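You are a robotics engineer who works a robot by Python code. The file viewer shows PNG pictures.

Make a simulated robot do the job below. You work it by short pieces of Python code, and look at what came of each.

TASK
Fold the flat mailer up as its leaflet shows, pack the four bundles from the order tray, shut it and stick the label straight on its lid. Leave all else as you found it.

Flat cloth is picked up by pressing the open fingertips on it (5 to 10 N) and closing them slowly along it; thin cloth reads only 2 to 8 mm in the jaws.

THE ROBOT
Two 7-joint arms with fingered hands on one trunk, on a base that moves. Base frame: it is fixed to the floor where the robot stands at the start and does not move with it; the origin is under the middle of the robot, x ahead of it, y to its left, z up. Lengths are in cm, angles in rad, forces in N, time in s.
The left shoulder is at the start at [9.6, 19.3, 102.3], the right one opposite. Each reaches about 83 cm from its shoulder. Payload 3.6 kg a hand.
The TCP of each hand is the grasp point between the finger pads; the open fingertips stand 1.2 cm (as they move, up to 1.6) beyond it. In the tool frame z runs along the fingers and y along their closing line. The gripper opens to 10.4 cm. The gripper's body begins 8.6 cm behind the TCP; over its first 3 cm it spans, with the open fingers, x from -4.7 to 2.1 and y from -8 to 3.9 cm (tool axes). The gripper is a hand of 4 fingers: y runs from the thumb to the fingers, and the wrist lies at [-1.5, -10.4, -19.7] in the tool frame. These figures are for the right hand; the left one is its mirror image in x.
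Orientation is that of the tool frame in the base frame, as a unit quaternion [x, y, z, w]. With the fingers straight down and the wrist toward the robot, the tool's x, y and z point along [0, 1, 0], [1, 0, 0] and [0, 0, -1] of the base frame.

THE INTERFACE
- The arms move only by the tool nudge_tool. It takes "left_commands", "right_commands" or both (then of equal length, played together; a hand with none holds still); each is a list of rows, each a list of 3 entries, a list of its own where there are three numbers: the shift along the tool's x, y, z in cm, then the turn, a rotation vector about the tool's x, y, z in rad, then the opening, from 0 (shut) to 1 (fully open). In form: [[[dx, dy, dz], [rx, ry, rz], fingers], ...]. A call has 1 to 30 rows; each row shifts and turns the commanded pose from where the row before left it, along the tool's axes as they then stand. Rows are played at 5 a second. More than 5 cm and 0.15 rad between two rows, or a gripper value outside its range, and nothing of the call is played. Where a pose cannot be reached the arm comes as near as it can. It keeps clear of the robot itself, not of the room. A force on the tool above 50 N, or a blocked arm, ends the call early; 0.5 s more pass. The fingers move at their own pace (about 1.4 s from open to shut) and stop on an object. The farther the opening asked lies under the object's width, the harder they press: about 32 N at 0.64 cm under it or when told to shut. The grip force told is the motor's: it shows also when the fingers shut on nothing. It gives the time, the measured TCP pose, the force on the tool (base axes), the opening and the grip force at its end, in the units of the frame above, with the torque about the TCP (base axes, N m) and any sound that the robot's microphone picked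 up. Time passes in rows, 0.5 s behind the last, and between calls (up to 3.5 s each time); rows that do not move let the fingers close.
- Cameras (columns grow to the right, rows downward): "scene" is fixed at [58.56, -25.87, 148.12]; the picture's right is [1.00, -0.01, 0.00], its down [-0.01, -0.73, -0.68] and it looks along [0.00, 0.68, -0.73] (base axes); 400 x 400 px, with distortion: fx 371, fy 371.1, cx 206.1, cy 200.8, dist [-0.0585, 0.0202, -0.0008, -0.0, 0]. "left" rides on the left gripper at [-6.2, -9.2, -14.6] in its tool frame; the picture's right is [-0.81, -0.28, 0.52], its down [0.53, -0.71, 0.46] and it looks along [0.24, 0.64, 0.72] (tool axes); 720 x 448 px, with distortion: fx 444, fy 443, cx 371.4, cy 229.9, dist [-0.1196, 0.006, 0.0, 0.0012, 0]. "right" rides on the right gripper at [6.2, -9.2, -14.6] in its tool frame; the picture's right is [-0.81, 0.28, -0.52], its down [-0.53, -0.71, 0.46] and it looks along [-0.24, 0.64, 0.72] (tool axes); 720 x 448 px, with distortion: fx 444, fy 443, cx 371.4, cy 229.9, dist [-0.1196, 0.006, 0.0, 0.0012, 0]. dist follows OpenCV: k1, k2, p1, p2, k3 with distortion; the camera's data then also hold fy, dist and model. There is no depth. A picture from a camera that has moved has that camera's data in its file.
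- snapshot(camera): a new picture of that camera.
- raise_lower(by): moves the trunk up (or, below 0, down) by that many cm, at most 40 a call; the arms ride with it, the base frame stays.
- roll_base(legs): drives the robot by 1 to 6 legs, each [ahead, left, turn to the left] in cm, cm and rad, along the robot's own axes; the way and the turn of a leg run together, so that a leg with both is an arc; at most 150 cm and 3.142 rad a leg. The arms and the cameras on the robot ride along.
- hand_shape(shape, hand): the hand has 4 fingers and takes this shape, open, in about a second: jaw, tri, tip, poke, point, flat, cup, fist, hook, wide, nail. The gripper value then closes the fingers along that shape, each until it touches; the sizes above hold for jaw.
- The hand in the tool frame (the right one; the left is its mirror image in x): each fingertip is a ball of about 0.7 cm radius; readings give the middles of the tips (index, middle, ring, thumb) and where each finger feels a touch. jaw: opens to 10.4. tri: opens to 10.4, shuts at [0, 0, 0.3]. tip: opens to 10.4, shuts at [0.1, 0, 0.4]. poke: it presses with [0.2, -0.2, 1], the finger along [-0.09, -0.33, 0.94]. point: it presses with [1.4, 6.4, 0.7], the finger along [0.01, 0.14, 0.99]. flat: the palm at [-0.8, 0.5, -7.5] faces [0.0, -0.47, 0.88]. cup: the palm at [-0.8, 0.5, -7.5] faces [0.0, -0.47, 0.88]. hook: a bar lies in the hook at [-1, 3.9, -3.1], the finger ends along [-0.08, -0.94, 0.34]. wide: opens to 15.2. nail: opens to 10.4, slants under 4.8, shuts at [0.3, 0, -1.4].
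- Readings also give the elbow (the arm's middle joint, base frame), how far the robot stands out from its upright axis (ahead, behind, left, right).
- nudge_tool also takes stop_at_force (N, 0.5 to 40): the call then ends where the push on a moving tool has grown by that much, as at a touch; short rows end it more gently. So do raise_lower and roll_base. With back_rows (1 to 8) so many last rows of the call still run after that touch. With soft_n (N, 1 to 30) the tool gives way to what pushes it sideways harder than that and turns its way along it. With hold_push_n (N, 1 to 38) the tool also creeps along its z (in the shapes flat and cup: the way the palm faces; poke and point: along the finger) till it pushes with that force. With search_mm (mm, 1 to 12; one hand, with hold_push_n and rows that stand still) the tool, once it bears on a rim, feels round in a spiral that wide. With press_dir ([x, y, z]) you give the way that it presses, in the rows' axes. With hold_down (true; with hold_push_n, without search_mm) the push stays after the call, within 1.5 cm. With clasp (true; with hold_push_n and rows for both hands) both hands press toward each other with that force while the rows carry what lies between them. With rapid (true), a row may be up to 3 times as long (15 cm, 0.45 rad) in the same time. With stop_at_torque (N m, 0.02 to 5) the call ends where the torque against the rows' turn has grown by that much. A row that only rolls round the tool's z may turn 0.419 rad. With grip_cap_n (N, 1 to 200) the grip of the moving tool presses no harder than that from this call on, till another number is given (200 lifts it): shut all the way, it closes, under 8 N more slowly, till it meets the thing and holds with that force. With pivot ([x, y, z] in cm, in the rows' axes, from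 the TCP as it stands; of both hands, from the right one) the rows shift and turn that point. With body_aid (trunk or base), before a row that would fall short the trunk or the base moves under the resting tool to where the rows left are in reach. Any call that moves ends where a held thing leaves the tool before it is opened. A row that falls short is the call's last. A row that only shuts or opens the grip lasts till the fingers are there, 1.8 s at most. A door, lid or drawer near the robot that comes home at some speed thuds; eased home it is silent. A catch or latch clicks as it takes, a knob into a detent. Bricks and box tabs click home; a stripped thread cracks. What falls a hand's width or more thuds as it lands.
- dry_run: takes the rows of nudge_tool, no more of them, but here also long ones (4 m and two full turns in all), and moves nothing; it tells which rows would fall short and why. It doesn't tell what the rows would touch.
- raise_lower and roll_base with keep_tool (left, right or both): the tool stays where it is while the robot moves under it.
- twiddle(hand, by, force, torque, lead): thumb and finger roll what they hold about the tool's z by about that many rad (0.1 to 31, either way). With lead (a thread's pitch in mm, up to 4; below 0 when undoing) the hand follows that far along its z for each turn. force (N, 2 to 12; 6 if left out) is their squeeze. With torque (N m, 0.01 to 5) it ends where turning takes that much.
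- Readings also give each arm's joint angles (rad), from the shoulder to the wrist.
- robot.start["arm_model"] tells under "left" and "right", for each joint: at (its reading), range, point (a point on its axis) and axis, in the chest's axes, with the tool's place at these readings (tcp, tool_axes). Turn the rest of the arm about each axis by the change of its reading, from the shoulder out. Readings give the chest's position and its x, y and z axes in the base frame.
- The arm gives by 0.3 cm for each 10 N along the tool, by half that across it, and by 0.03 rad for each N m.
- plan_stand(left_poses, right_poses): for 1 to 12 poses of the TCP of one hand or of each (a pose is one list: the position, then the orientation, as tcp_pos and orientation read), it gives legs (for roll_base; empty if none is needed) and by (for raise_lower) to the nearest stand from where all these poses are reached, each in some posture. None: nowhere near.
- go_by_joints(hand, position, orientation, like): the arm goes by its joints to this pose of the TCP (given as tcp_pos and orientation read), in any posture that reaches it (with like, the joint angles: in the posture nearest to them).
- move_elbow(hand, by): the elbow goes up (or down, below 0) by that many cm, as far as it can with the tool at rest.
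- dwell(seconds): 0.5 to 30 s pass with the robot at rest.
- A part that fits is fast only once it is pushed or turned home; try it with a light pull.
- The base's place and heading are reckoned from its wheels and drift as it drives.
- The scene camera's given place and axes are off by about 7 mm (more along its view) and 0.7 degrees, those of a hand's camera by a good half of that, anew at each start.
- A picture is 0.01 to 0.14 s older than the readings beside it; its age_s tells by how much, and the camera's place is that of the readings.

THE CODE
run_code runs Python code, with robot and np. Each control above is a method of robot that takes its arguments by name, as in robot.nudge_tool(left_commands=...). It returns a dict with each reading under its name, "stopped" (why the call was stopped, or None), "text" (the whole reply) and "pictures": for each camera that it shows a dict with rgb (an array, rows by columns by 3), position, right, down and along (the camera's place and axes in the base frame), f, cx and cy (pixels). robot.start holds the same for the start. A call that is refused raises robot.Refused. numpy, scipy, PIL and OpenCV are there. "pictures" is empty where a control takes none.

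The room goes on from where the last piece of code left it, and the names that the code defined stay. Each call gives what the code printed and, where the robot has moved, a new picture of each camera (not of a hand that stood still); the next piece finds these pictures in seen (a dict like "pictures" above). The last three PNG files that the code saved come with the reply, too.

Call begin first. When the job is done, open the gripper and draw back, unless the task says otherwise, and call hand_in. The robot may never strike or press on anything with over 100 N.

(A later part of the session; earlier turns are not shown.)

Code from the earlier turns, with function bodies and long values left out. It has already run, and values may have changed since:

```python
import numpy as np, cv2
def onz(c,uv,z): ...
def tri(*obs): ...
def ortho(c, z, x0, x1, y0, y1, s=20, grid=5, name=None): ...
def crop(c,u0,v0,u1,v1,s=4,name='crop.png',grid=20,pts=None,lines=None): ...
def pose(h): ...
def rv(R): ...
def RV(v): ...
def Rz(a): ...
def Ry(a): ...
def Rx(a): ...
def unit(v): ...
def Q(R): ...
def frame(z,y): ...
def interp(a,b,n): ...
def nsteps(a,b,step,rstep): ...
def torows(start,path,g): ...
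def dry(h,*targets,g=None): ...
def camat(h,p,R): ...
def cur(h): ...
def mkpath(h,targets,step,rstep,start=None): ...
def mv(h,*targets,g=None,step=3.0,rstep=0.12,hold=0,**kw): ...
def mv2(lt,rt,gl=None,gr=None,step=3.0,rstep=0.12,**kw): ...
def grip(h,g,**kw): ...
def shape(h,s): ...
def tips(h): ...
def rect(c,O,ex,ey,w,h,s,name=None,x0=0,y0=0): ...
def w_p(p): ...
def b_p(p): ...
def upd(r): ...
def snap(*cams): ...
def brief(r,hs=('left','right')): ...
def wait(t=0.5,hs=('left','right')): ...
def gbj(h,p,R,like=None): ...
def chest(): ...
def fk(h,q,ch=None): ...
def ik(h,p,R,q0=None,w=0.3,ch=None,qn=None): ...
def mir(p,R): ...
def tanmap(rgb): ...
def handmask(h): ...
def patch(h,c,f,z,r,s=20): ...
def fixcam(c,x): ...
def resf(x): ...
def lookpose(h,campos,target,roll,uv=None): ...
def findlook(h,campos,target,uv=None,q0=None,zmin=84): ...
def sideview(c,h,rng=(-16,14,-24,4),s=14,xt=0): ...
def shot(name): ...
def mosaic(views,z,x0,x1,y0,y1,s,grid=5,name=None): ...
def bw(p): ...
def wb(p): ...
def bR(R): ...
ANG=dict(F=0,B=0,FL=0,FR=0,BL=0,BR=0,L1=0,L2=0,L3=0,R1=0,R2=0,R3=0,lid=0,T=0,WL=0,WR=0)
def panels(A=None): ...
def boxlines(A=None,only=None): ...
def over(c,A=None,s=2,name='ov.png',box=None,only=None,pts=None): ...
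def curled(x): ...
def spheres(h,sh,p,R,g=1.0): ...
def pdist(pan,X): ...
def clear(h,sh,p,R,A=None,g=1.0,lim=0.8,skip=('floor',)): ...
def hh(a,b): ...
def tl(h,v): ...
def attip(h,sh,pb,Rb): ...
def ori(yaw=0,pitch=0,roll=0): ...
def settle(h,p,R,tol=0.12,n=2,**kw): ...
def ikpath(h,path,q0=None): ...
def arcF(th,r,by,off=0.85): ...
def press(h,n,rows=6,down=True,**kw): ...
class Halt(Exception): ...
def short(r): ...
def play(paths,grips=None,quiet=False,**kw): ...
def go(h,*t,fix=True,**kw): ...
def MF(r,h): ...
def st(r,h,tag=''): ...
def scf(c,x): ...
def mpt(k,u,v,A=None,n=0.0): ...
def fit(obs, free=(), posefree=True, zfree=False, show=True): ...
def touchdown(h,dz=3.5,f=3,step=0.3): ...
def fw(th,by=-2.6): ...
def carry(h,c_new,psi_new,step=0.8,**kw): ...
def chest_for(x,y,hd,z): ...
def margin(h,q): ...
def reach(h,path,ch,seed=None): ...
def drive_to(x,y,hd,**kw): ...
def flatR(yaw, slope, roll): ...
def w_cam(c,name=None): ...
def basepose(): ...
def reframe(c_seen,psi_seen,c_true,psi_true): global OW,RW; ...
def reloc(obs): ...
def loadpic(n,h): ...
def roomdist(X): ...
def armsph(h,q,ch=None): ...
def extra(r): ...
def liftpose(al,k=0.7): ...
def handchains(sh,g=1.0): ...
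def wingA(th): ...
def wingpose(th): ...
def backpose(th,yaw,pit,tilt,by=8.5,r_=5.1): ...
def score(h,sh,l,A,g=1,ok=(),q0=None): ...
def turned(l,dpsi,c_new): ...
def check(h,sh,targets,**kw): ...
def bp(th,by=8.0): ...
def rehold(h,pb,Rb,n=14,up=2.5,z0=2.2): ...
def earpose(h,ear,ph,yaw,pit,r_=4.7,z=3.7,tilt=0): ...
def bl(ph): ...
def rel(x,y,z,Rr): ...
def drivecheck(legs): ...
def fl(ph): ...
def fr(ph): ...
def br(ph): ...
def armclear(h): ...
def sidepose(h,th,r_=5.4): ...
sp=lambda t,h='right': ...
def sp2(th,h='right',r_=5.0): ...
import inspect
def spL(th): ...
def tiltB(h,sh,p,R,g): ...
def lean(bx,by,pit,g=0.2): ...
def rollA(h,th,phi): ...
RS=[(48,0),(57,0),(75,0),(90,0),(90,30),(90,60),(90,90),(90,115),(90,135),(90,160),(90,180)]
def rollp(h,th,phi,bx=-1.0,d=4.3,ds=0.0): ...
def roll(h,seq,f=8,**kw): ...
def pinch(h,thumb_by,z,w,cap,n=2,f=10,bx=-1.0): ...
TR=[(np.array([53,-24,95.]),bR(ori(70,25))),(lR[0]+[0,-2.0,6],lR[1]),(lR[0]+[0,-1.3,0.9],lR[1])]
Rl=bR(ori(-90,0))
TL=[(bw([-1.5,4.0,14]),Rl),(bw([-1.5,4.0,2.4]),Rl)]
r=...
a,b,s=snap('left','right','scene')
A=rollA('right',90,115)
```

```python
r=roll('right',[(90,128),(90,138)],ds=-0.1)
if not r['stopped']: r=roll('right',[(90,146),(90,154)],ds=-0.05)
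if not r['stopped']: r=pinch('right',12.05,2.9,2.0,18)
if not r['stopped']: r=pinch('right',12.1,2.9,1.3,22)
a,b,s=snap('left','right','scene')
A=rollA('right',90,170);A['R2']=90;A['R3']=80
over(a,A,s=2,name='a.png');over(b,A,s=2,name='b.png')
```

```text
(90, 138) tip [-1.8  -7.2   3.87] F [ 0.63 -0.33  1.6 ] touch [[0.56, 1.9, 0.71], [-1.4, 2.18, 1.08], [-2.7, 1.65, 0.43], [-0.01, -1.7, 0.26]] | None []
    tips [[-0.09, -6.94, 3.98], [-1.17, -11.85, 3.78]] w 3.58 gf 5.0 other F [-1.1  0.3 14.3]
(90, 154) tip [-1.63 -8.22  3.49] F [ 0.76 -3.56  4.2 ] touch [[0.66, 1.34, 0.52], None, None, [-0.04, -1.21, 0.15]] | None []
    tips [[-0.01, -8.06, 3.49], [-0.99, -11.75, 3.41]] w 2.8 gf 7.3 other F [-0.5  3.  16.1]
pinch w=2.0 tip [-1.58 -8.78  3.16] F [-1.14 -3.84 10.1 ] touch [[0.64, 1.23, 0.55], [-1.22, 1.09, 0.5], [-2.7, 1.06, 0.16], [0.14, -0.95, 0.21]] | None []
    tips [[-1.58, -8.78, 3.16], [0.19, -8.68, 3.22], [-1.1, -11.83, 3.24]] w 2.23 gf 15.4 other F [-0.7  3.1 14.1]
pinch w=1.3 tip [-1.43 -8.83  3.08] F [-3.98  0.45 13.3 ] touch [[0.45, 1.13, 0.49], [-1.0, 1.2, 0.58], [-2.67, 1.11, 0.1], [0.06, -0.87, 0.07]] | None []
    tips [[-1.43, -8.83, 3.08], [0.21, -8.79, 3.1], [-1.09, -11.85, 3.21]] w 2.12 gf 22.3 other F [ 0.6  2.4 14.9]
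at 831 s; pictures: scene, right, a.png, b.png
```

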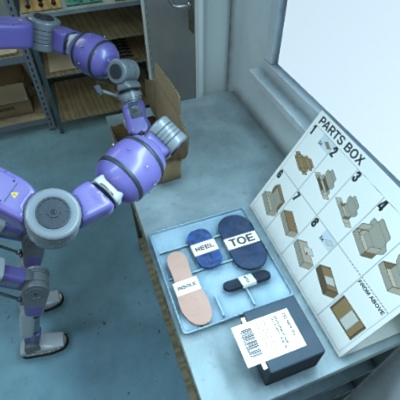

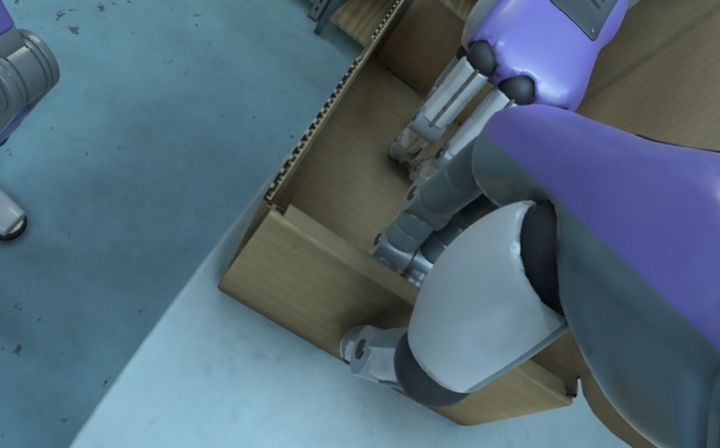

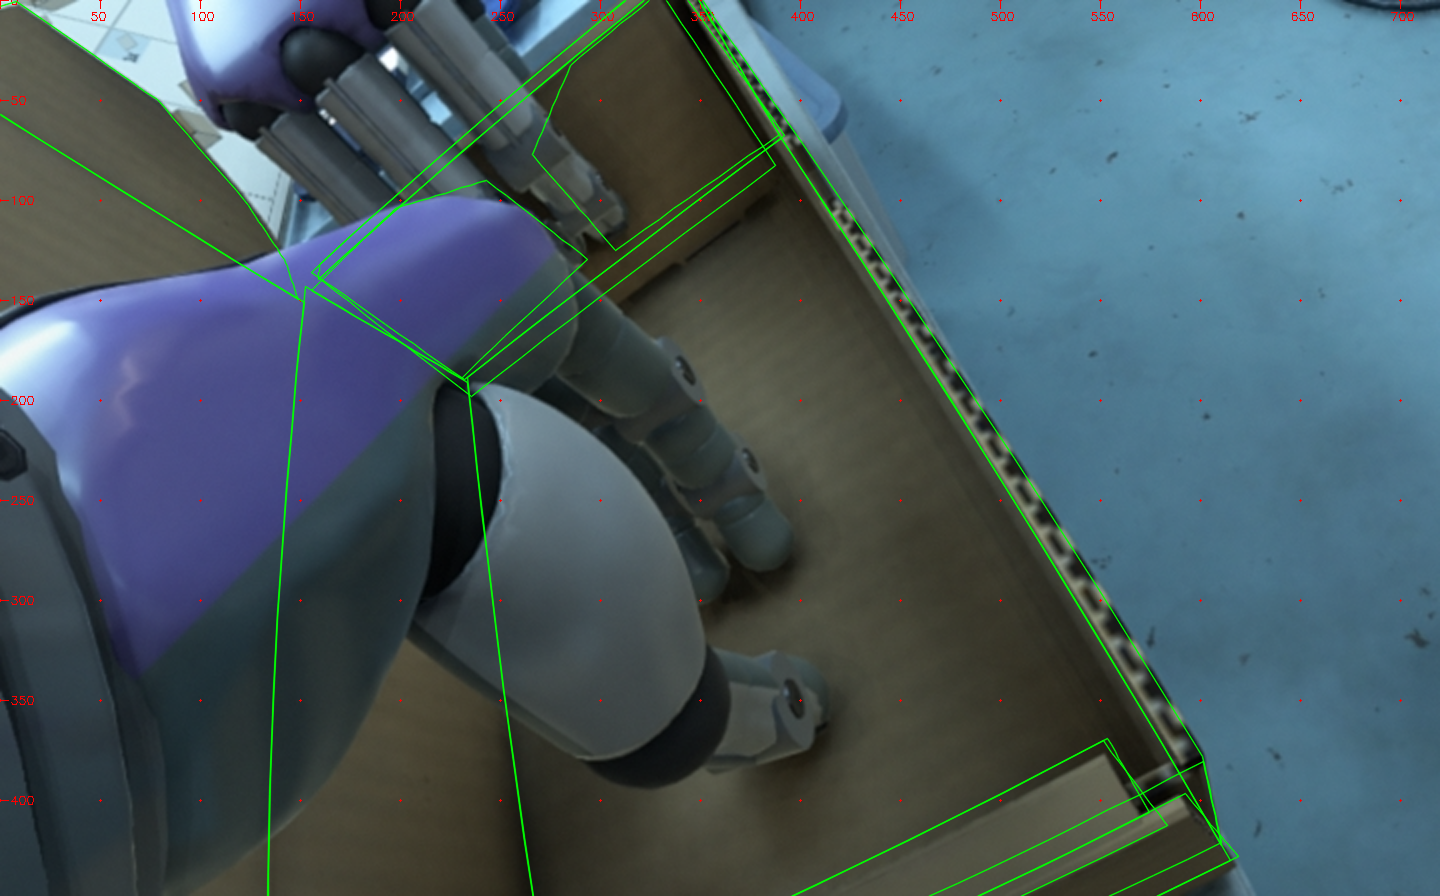

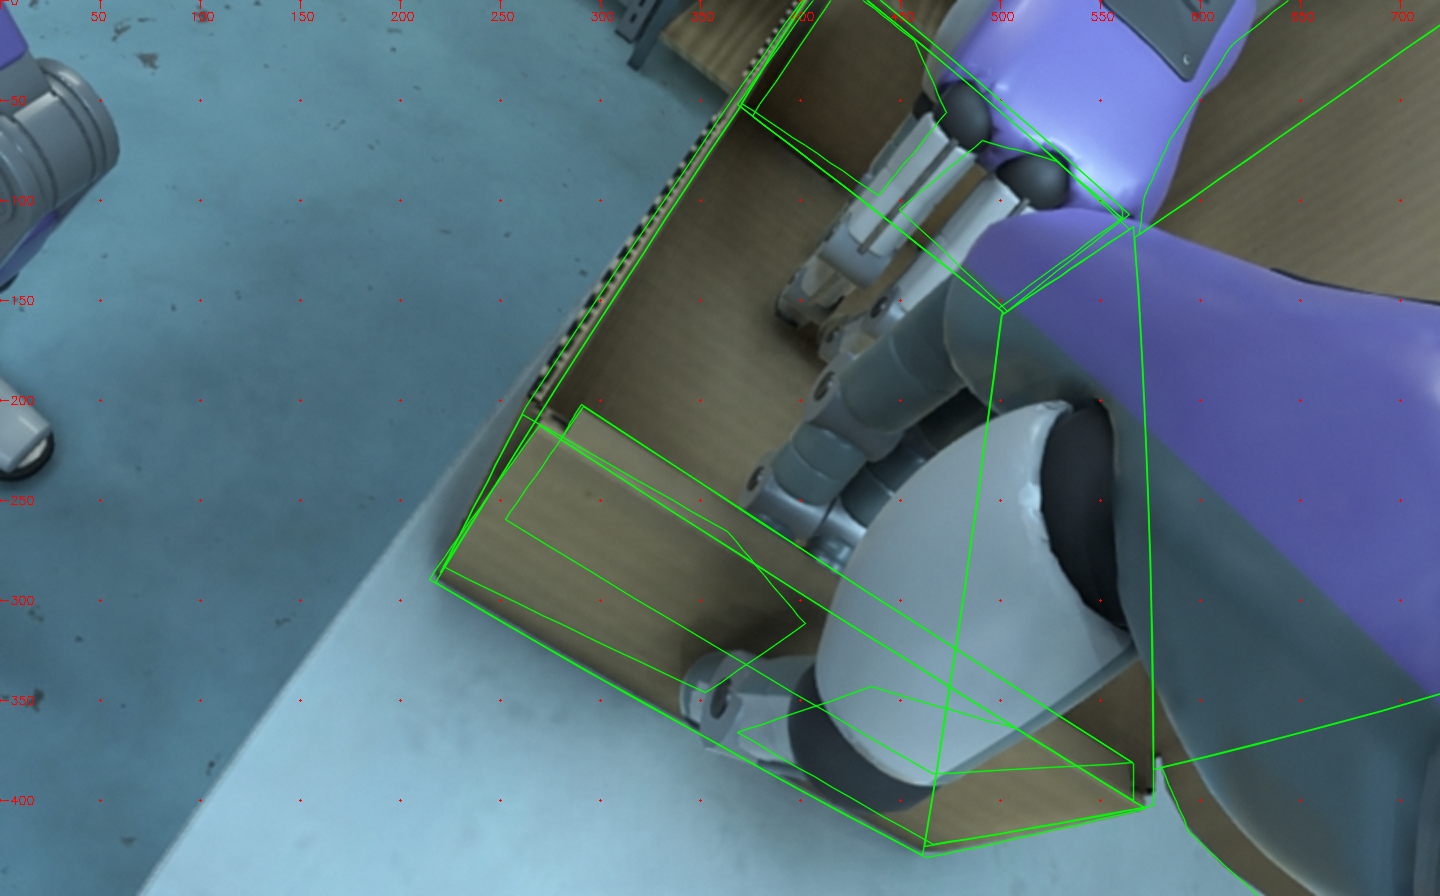

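```python
p,R=pose('right'); print(wb(p))
pt=bw([-1.0,-10.7,wb(p)[2]+0.38])
r=play({'right':interp((p,R),(pt,R),2)+[(pt,R)]*4},{'right':[0.0]*6},quiet=True,grip_cap_n=32); st(r,'right','pinch')
print('    tips',wb(tips('right'))[[0,1,3]].round(2).tolist(),'w',r['right_gripper_width'],'gf',r['right_grasp_force'])
a=snap('left'); crop(a,200,0,460,200,s=4,name='a0.png',grid=1000)
if r['right_gripper_width']<1.3:
    p,R=pose('right')
    r=play({'right':[(p,R)]*4},{'right':[0.22]*4},quiet=True); st(r,'right','open')
    a=snap('left'); crop(a,200,0,460,200,s=4,name='a1.png',grid=1000)
```

```text
[ -0.96 -10.4    3.42]
pinch tip [-1.77 -9.72  3.15] F [-0.46 -0.09  6.02] touch [[0.99, 0.62, 0.17], [-1.14, 0.57, 0.17], [-2.71, 0.66, -0.09], [0.01, -0.37, 0.12]] | None []
    tips [[-1.77, -9.72, 3.15], [0.2, -9.73, 3.16], [-0.92, -11.54, 3.23]] w 1.14 gf 31.7
  !! ['heard: click, click, click, click']
open tip [-1.78 -9.03  2.95] F [-0.03 -0.04  0.42] touch None | None ['heard: click, click, click, click']
at 836 s; pictures: scene, right, a0.png, a1.png
```

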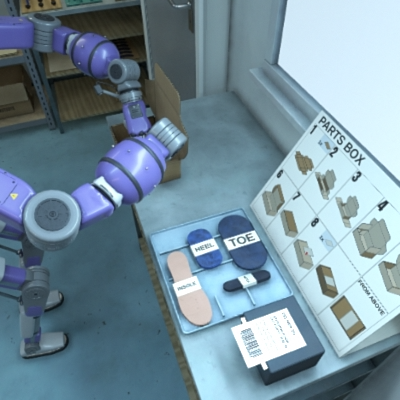

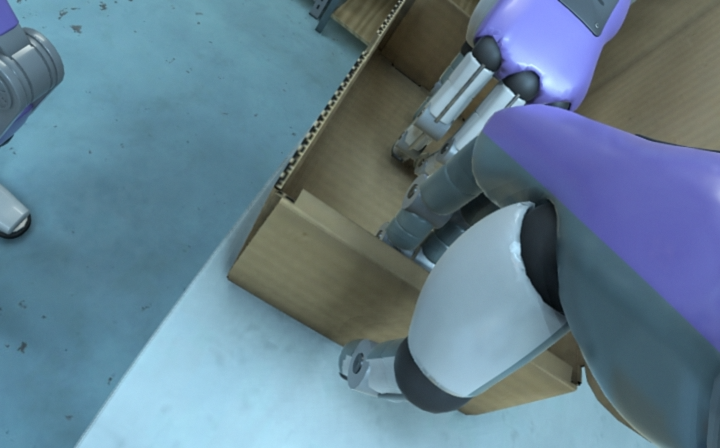

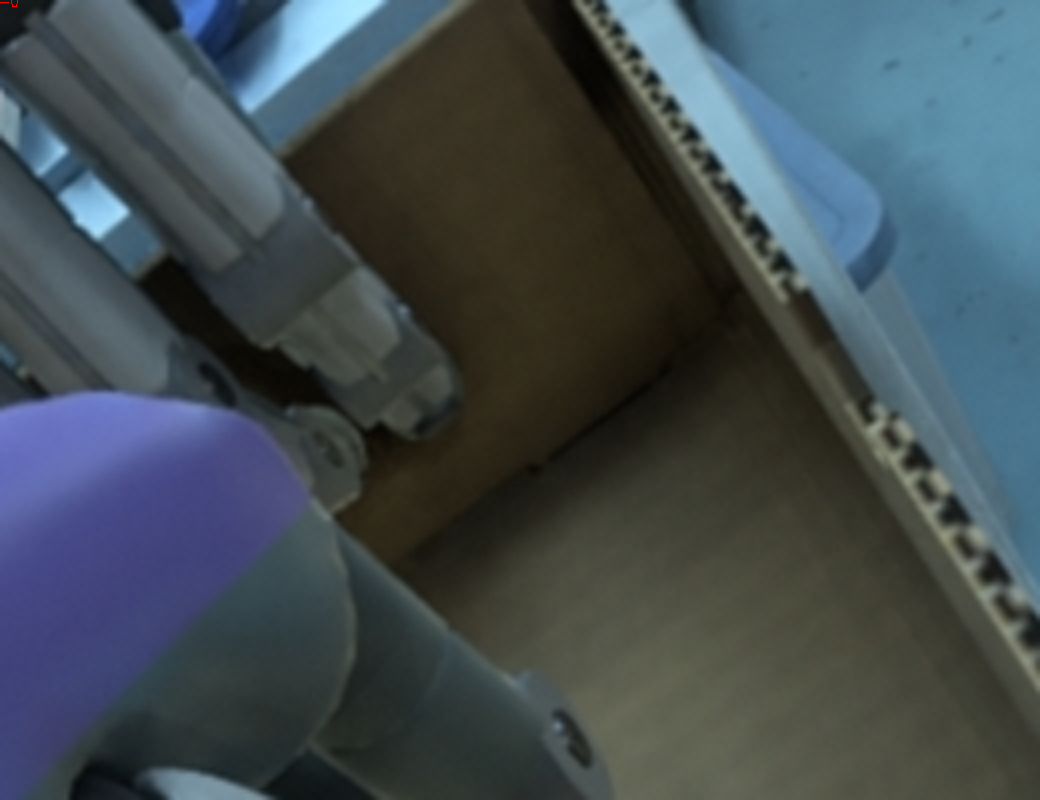

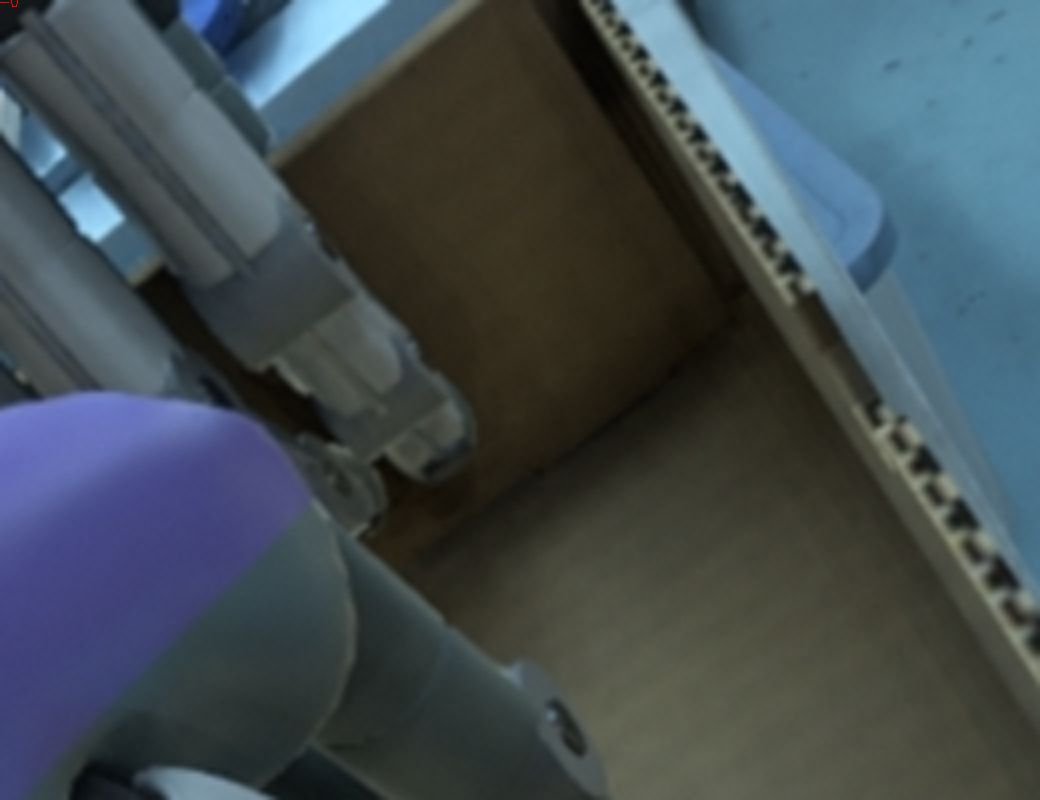

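```python
ANG.update(R1=90,R2=90,R3=90,FR=90,BR=90)
p,R=pose('right')
go('right',(p+[0,0,7],R),(p+[-2,-8,12],R),step=1.5,stop_at_force=5)
p,R=pose('left')
go('left',(p+[0,0,3],R),(p+[0,0,8],R),(p+[-2,10,14],R),step=1.5)
a,b,s=snap('left','right','scene')
over(s,dict(ANG),s=6,box=(90,60,290,240),name='s.png');over(a,dict(ANG),s=2,name='a.png');over(b,dict(ANG),s=2,name='b.png')
```

```text
right at [ 55.9  -18.61  91.46] err [0.04 0.01 0.02] F=[ 0.15 -0.48  0.3 ] q=[ 1.59  0.86 -0.83  1.58  1.79 -1.56 -1.  ]
  left at [54.78 14.15 91.59] err [0.01 0.07 0.04] F=[-0.1  -0.28  0.1 ] q=[ 1.93  0.94 -1.35  1.75 -1.23  1.18  2.36]
at 849 s; pictures: scene, right, left, s.png, a.png, b.png
```

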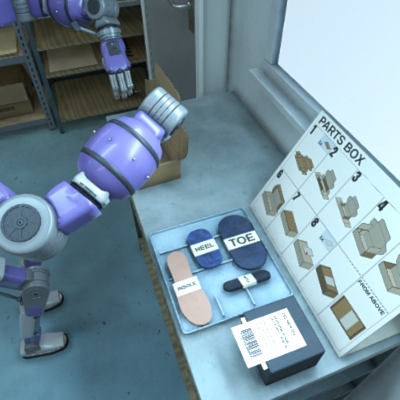

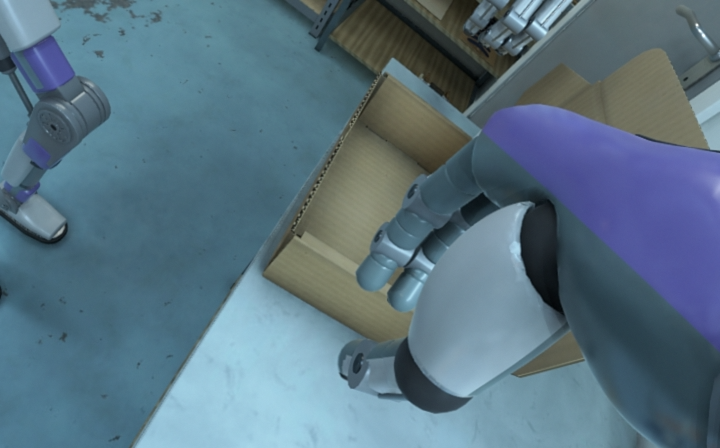

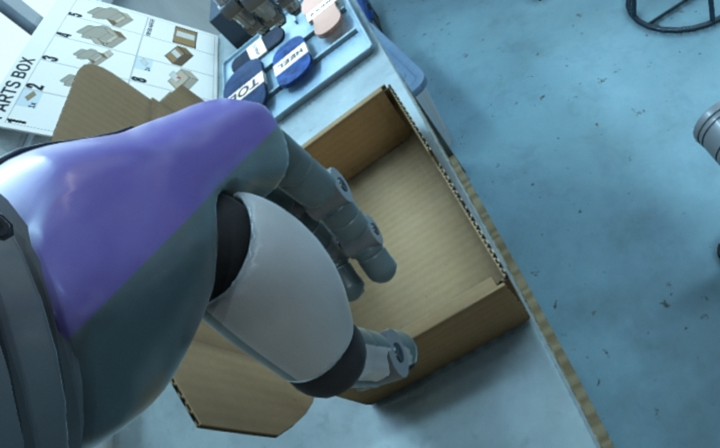

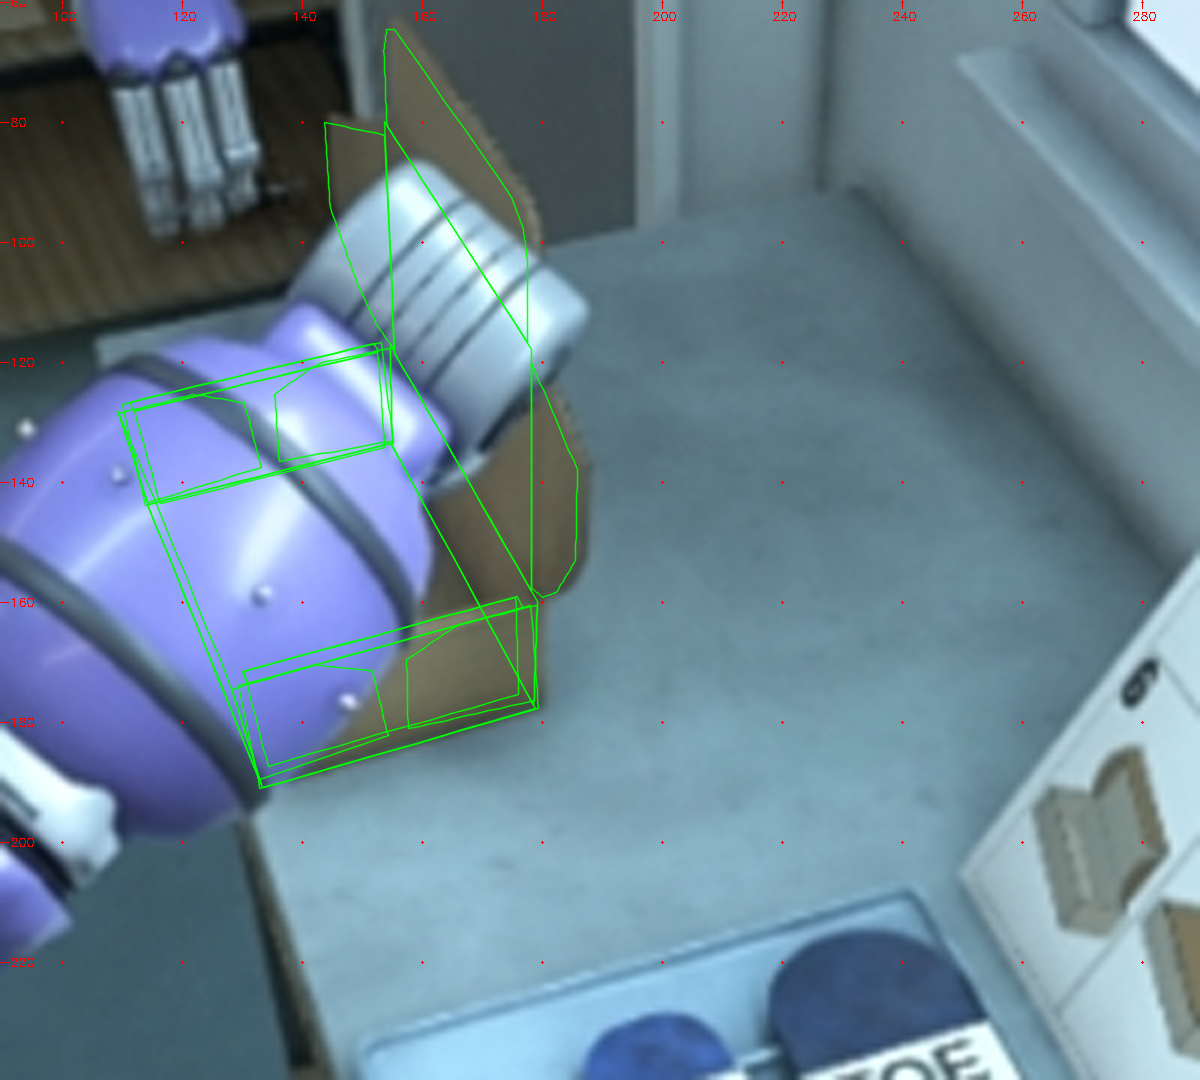

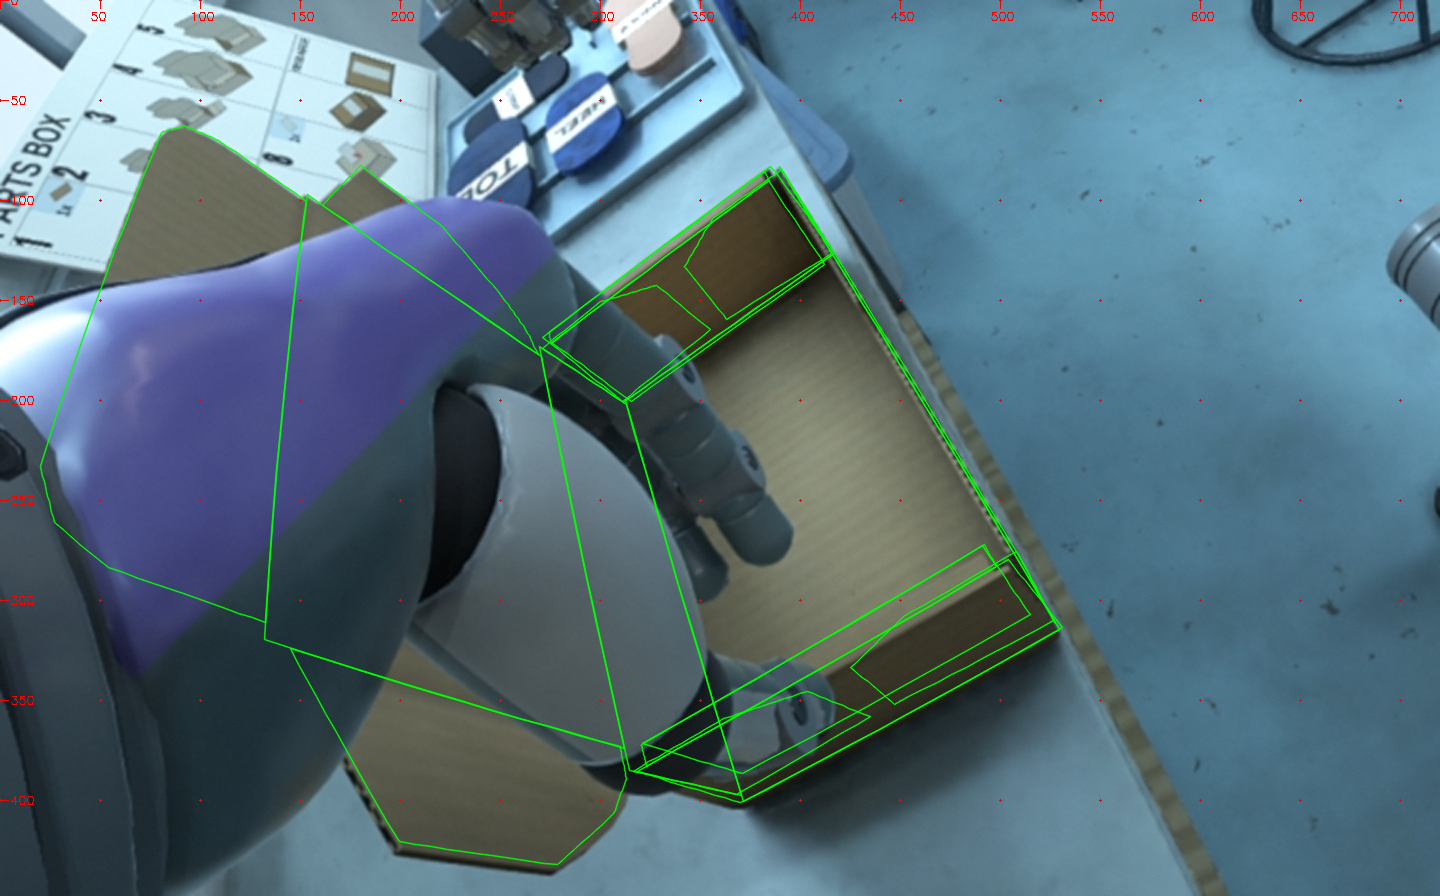

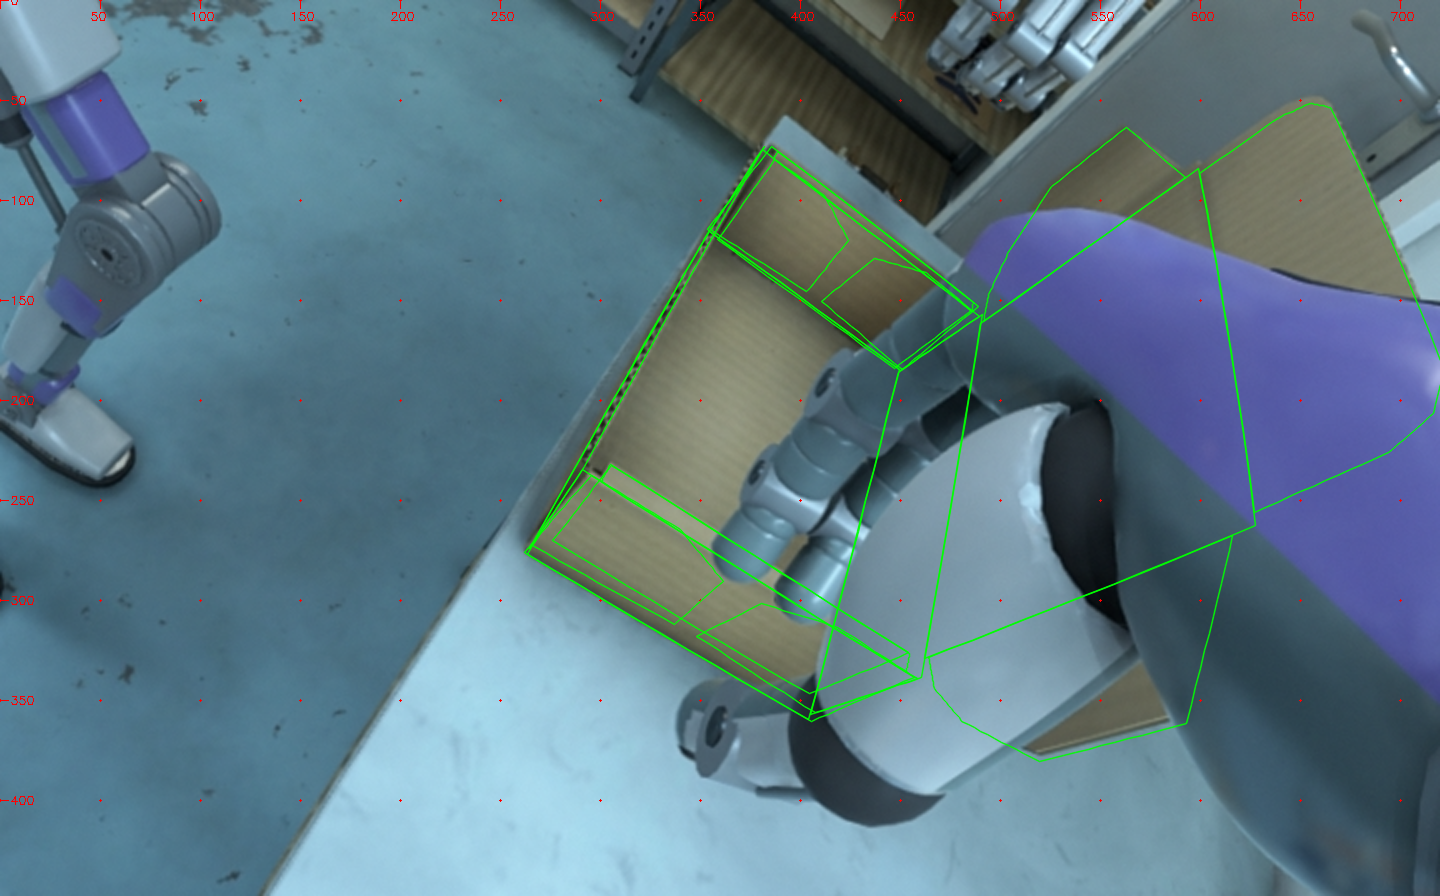

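```python
crop(b,340,60,480,200,s=7,name='b0.png',grid=1000); crop(a,290,70,430,210,s=7,name='a0.png',grid=1000)
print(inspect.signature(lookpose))
for cp,tg in (([56,-43,112],[65,-43,78]),([60,-25,105],[66,-42,78]),([48,-45,100],[64,-44,78])):
    c_=findlook('right',np.array(cp,float),tg,uv=(190,210),zmin=88)
    for x_ in c_[:3]: print(cp,round(x_[0],2),x_[2].round(1),x_[4].round(2))
```

```text
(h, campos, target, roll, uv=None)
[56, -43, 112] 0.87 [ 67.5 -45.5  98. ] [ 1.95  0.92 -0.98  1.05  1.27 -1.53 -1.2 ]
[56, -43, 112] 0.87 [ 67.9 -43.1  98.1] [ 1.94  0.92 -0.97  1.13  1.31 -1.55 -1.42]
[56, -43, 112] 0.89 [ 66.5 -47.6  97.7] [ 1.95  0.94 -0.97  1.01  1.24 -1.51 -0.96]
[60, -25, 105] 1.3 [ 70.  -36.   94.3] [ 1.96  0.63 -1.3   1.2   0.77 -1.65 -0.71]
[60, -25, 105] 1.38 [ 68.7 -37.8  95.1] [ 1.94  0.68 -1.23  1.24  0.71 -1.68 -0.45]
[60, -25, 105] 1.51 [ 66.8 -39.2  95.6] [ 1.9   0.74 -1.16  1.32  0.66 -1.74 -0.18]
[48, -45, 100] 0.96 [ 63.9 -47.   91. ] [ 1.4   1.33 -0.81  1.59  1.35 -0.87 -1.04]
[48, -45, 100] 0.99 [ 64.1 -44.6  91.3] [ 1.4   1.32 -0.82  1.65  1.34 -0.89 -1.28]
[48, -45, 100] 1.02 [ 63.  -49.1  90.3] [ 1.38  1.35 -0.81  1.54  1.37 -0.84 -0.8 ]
at 849 s; pictures: b0.png, a0.png
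```

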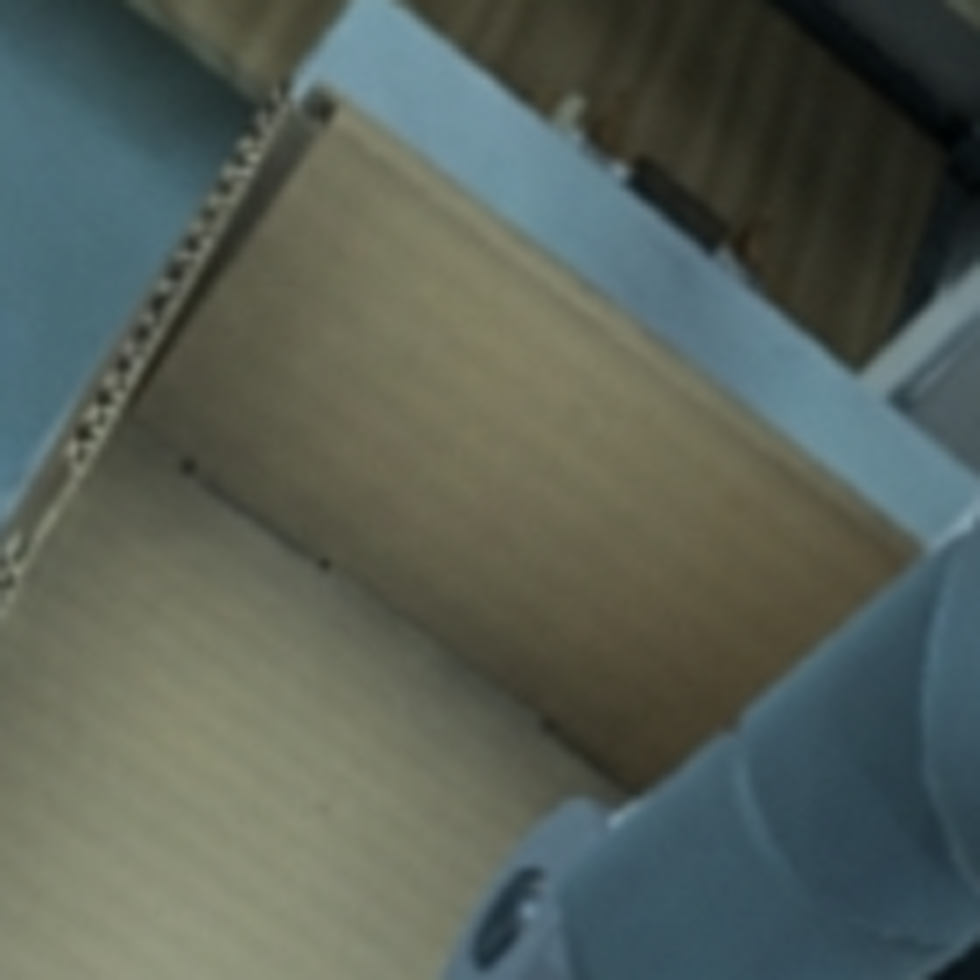

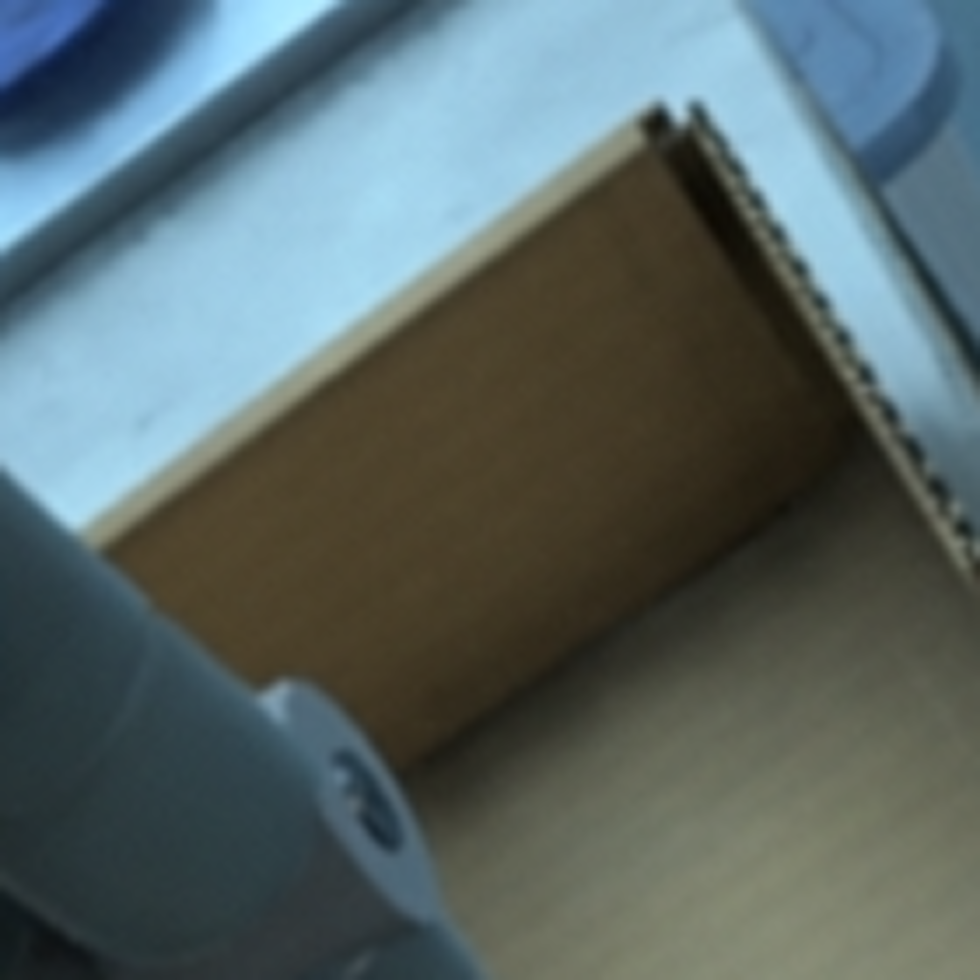

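```python
TV_=[]
c_=findlook('right',np.array([56,-43,112.]),[65,-43,78],uv=(190,210),zmin=88)[0]
T=[(np.array([58,-32,96.]),pose('right')[1]),(c_[2],c_[3])]
check('right','jaw',T,A=dict(ANG),g=0.22,lim=2)
go('right',*T,stop_at_force=8); TV_.append(snap('right'))
c_=findlook('right',np.array([47,-44,101.]),[64,-44,78],uv=(190,210),zmin=86)[0]
check('right','jaw',[(c_[2],c_[3])],A=dict(ANG),g=0.22,lim=2)
go('right',(c_[2],c_[3]),stop_at_force=8); TV_.append(snap('right'))
crop(TV_[0],0,0,480,448,s=2.4,name='t0.png',grid=50); crop(TV_[1],0,0,480,448,s=2.4,name='t1.png',grid=50)
ortho(TV_[0],79.5,50,80,-62,-24,s=28,name='o0.png')
```

```text
check right n=13 reach err 0.00 margin 0.18 qend [ 1.93  0.91 -0.94  1.05  1.25 -1.54 -1.2 ] {}
  right at [ 67.46 -45.52  97.96] err [-0.08 -0.03 -0.01] F=[-1.01 -0.17  0.2 ] q=[ 1.91  0.91 -0.9   1.05  1.23 -1.55 -1.2 ]
check right n=4 reach err 0.00 margin 0.58 qend [ 1.45  1.36 -0.89  1.74  1.27 -0.89 -1.18] {}
  right at [ 63.24 -44.02  92.55] err [0.02 0.13 0.1 ] F=[-0.69  0.45  0.6 ] q=[ 1.41  1.35 -0.83  1.74  1.27 -0.9  -1.19]
at 868 s; pictures: scene, right, t0.png, t1.png, o0.png
```

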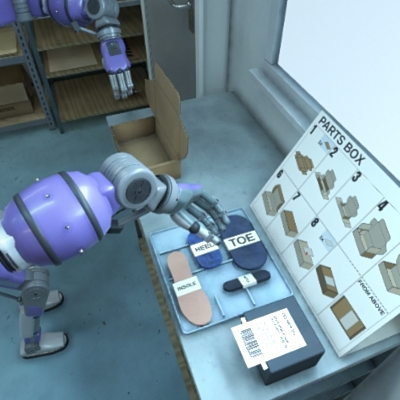

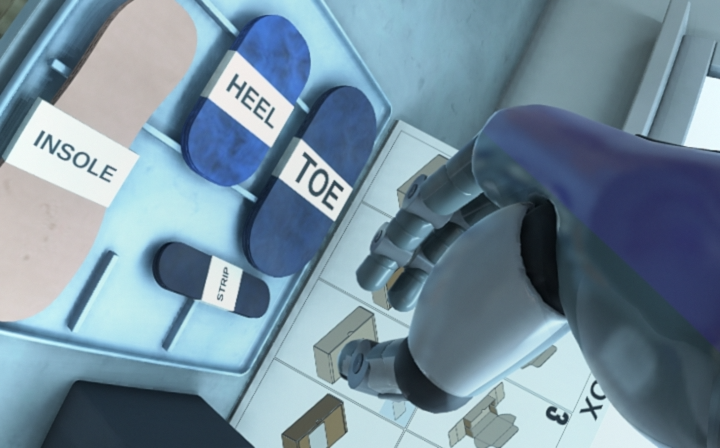

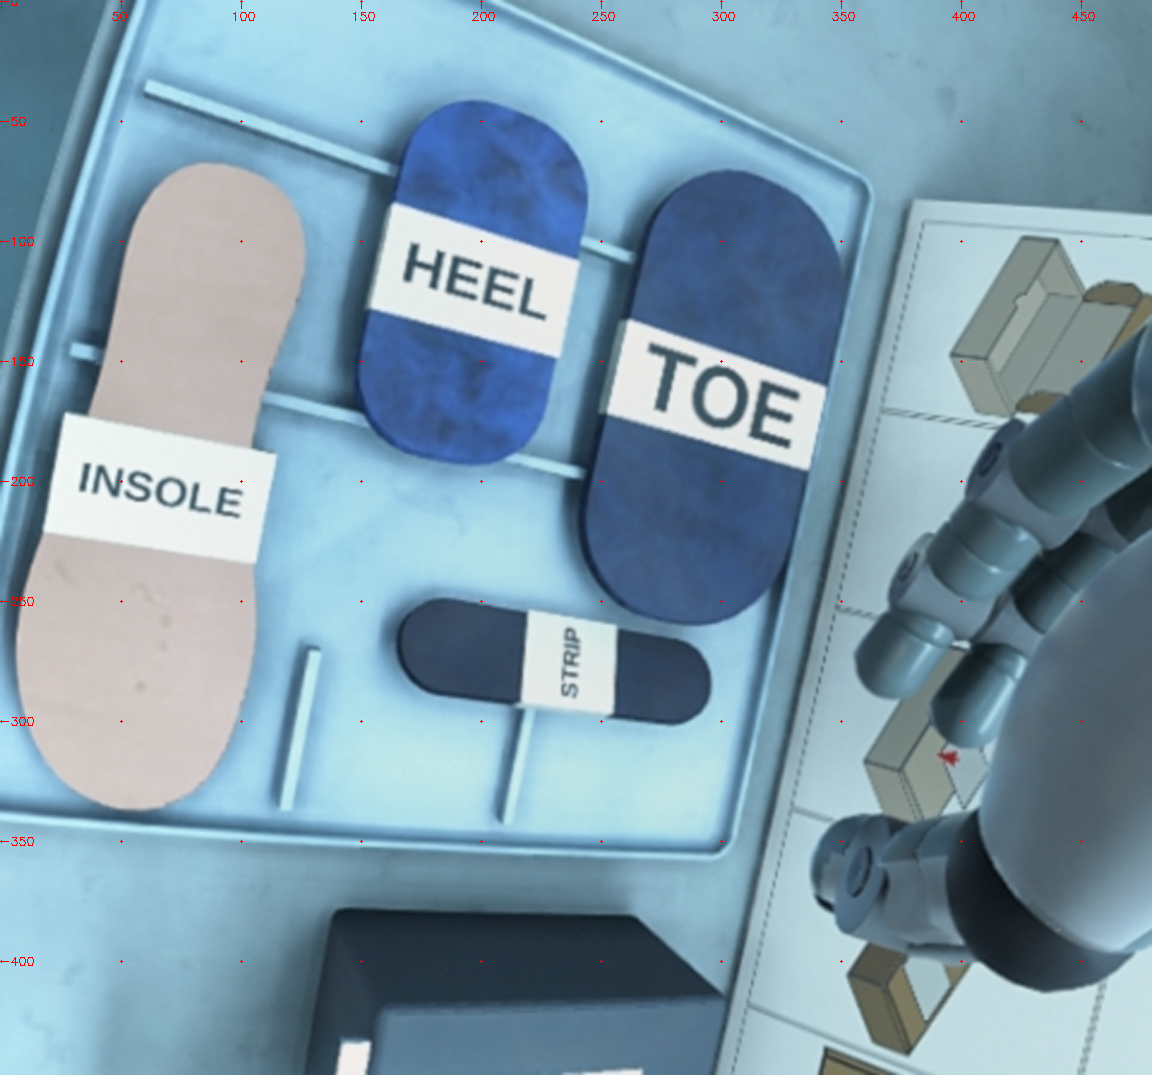

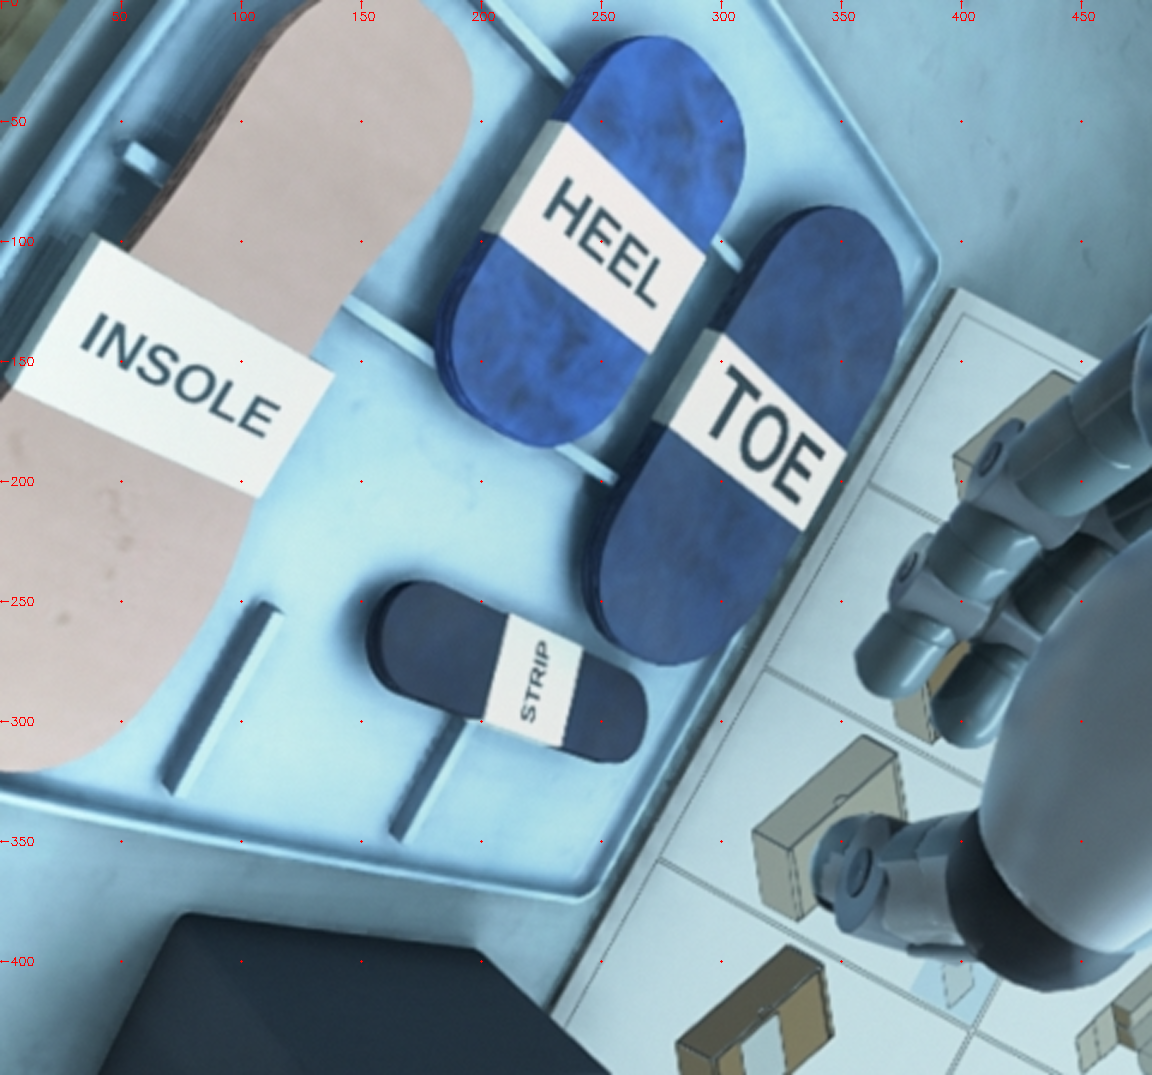

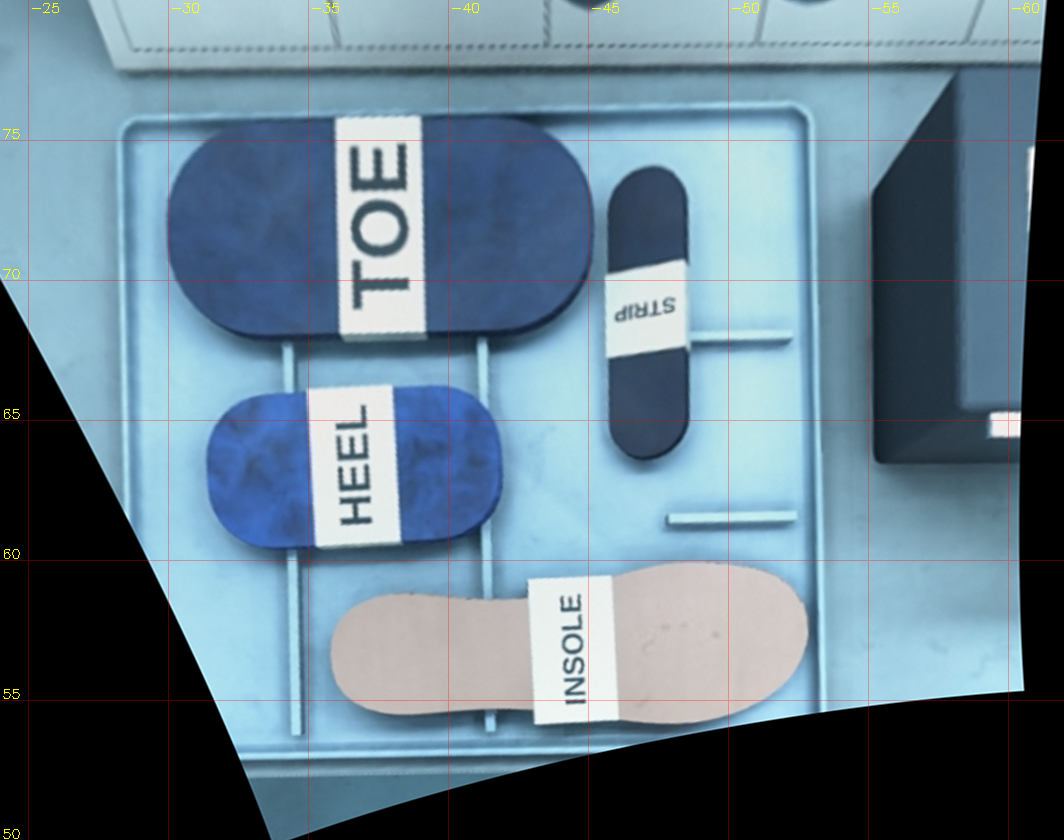

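```python
V0={'INSOLE':[(64,413),(276,454),(255,564),(44,532)],'HEEL':[(392,203),(580,261),(556,358),(371,308)],'TOE':[(626,320),(827,386),(808,470),(607,414)],'STRIP':[(528,610),(618,624),(614,716),(521,706)],'rails':[(75,349),(314,650),(286,808),(506,821)]}
V1={'INSOLE':[(101,237),(334,375),(259,498),(15,391)],'HEEL':[(569,122),(706,257),(649,353),(498,233)],'TOE':[(726,333),(847,454),(804,531),(671,424)],'STRIP':[(509,613),(583,648),(562,747),(481,719)],'rails':[(132,150),(277,612),(177,795),(403,840)]}
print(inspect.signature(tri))
BAND={}
for k in V0:
    out=[]
    for u0,u1 in zip(V0[k],V1[k]):
        t_=tri([(TV_[0],np.array(u0)/2.4-0.3),(TV_[1],np.array(u1)/2.4-0.3)]); out.append(t_[0] if isinstance(t_,tuple) else t_); print(k,t_)
    BAND[k]=np.array(out)
```

```text
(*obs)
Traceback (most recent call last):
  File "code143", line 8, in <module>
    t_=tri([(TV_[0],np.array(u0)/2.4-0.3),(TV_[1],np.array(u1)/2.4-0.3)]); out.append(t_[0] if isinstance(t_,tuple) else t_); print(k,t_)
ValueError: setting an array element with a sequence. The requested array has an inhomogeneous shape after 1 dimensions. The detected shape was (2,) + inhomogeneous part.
at 868 s; pictures: none, as the robot has not moved
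```

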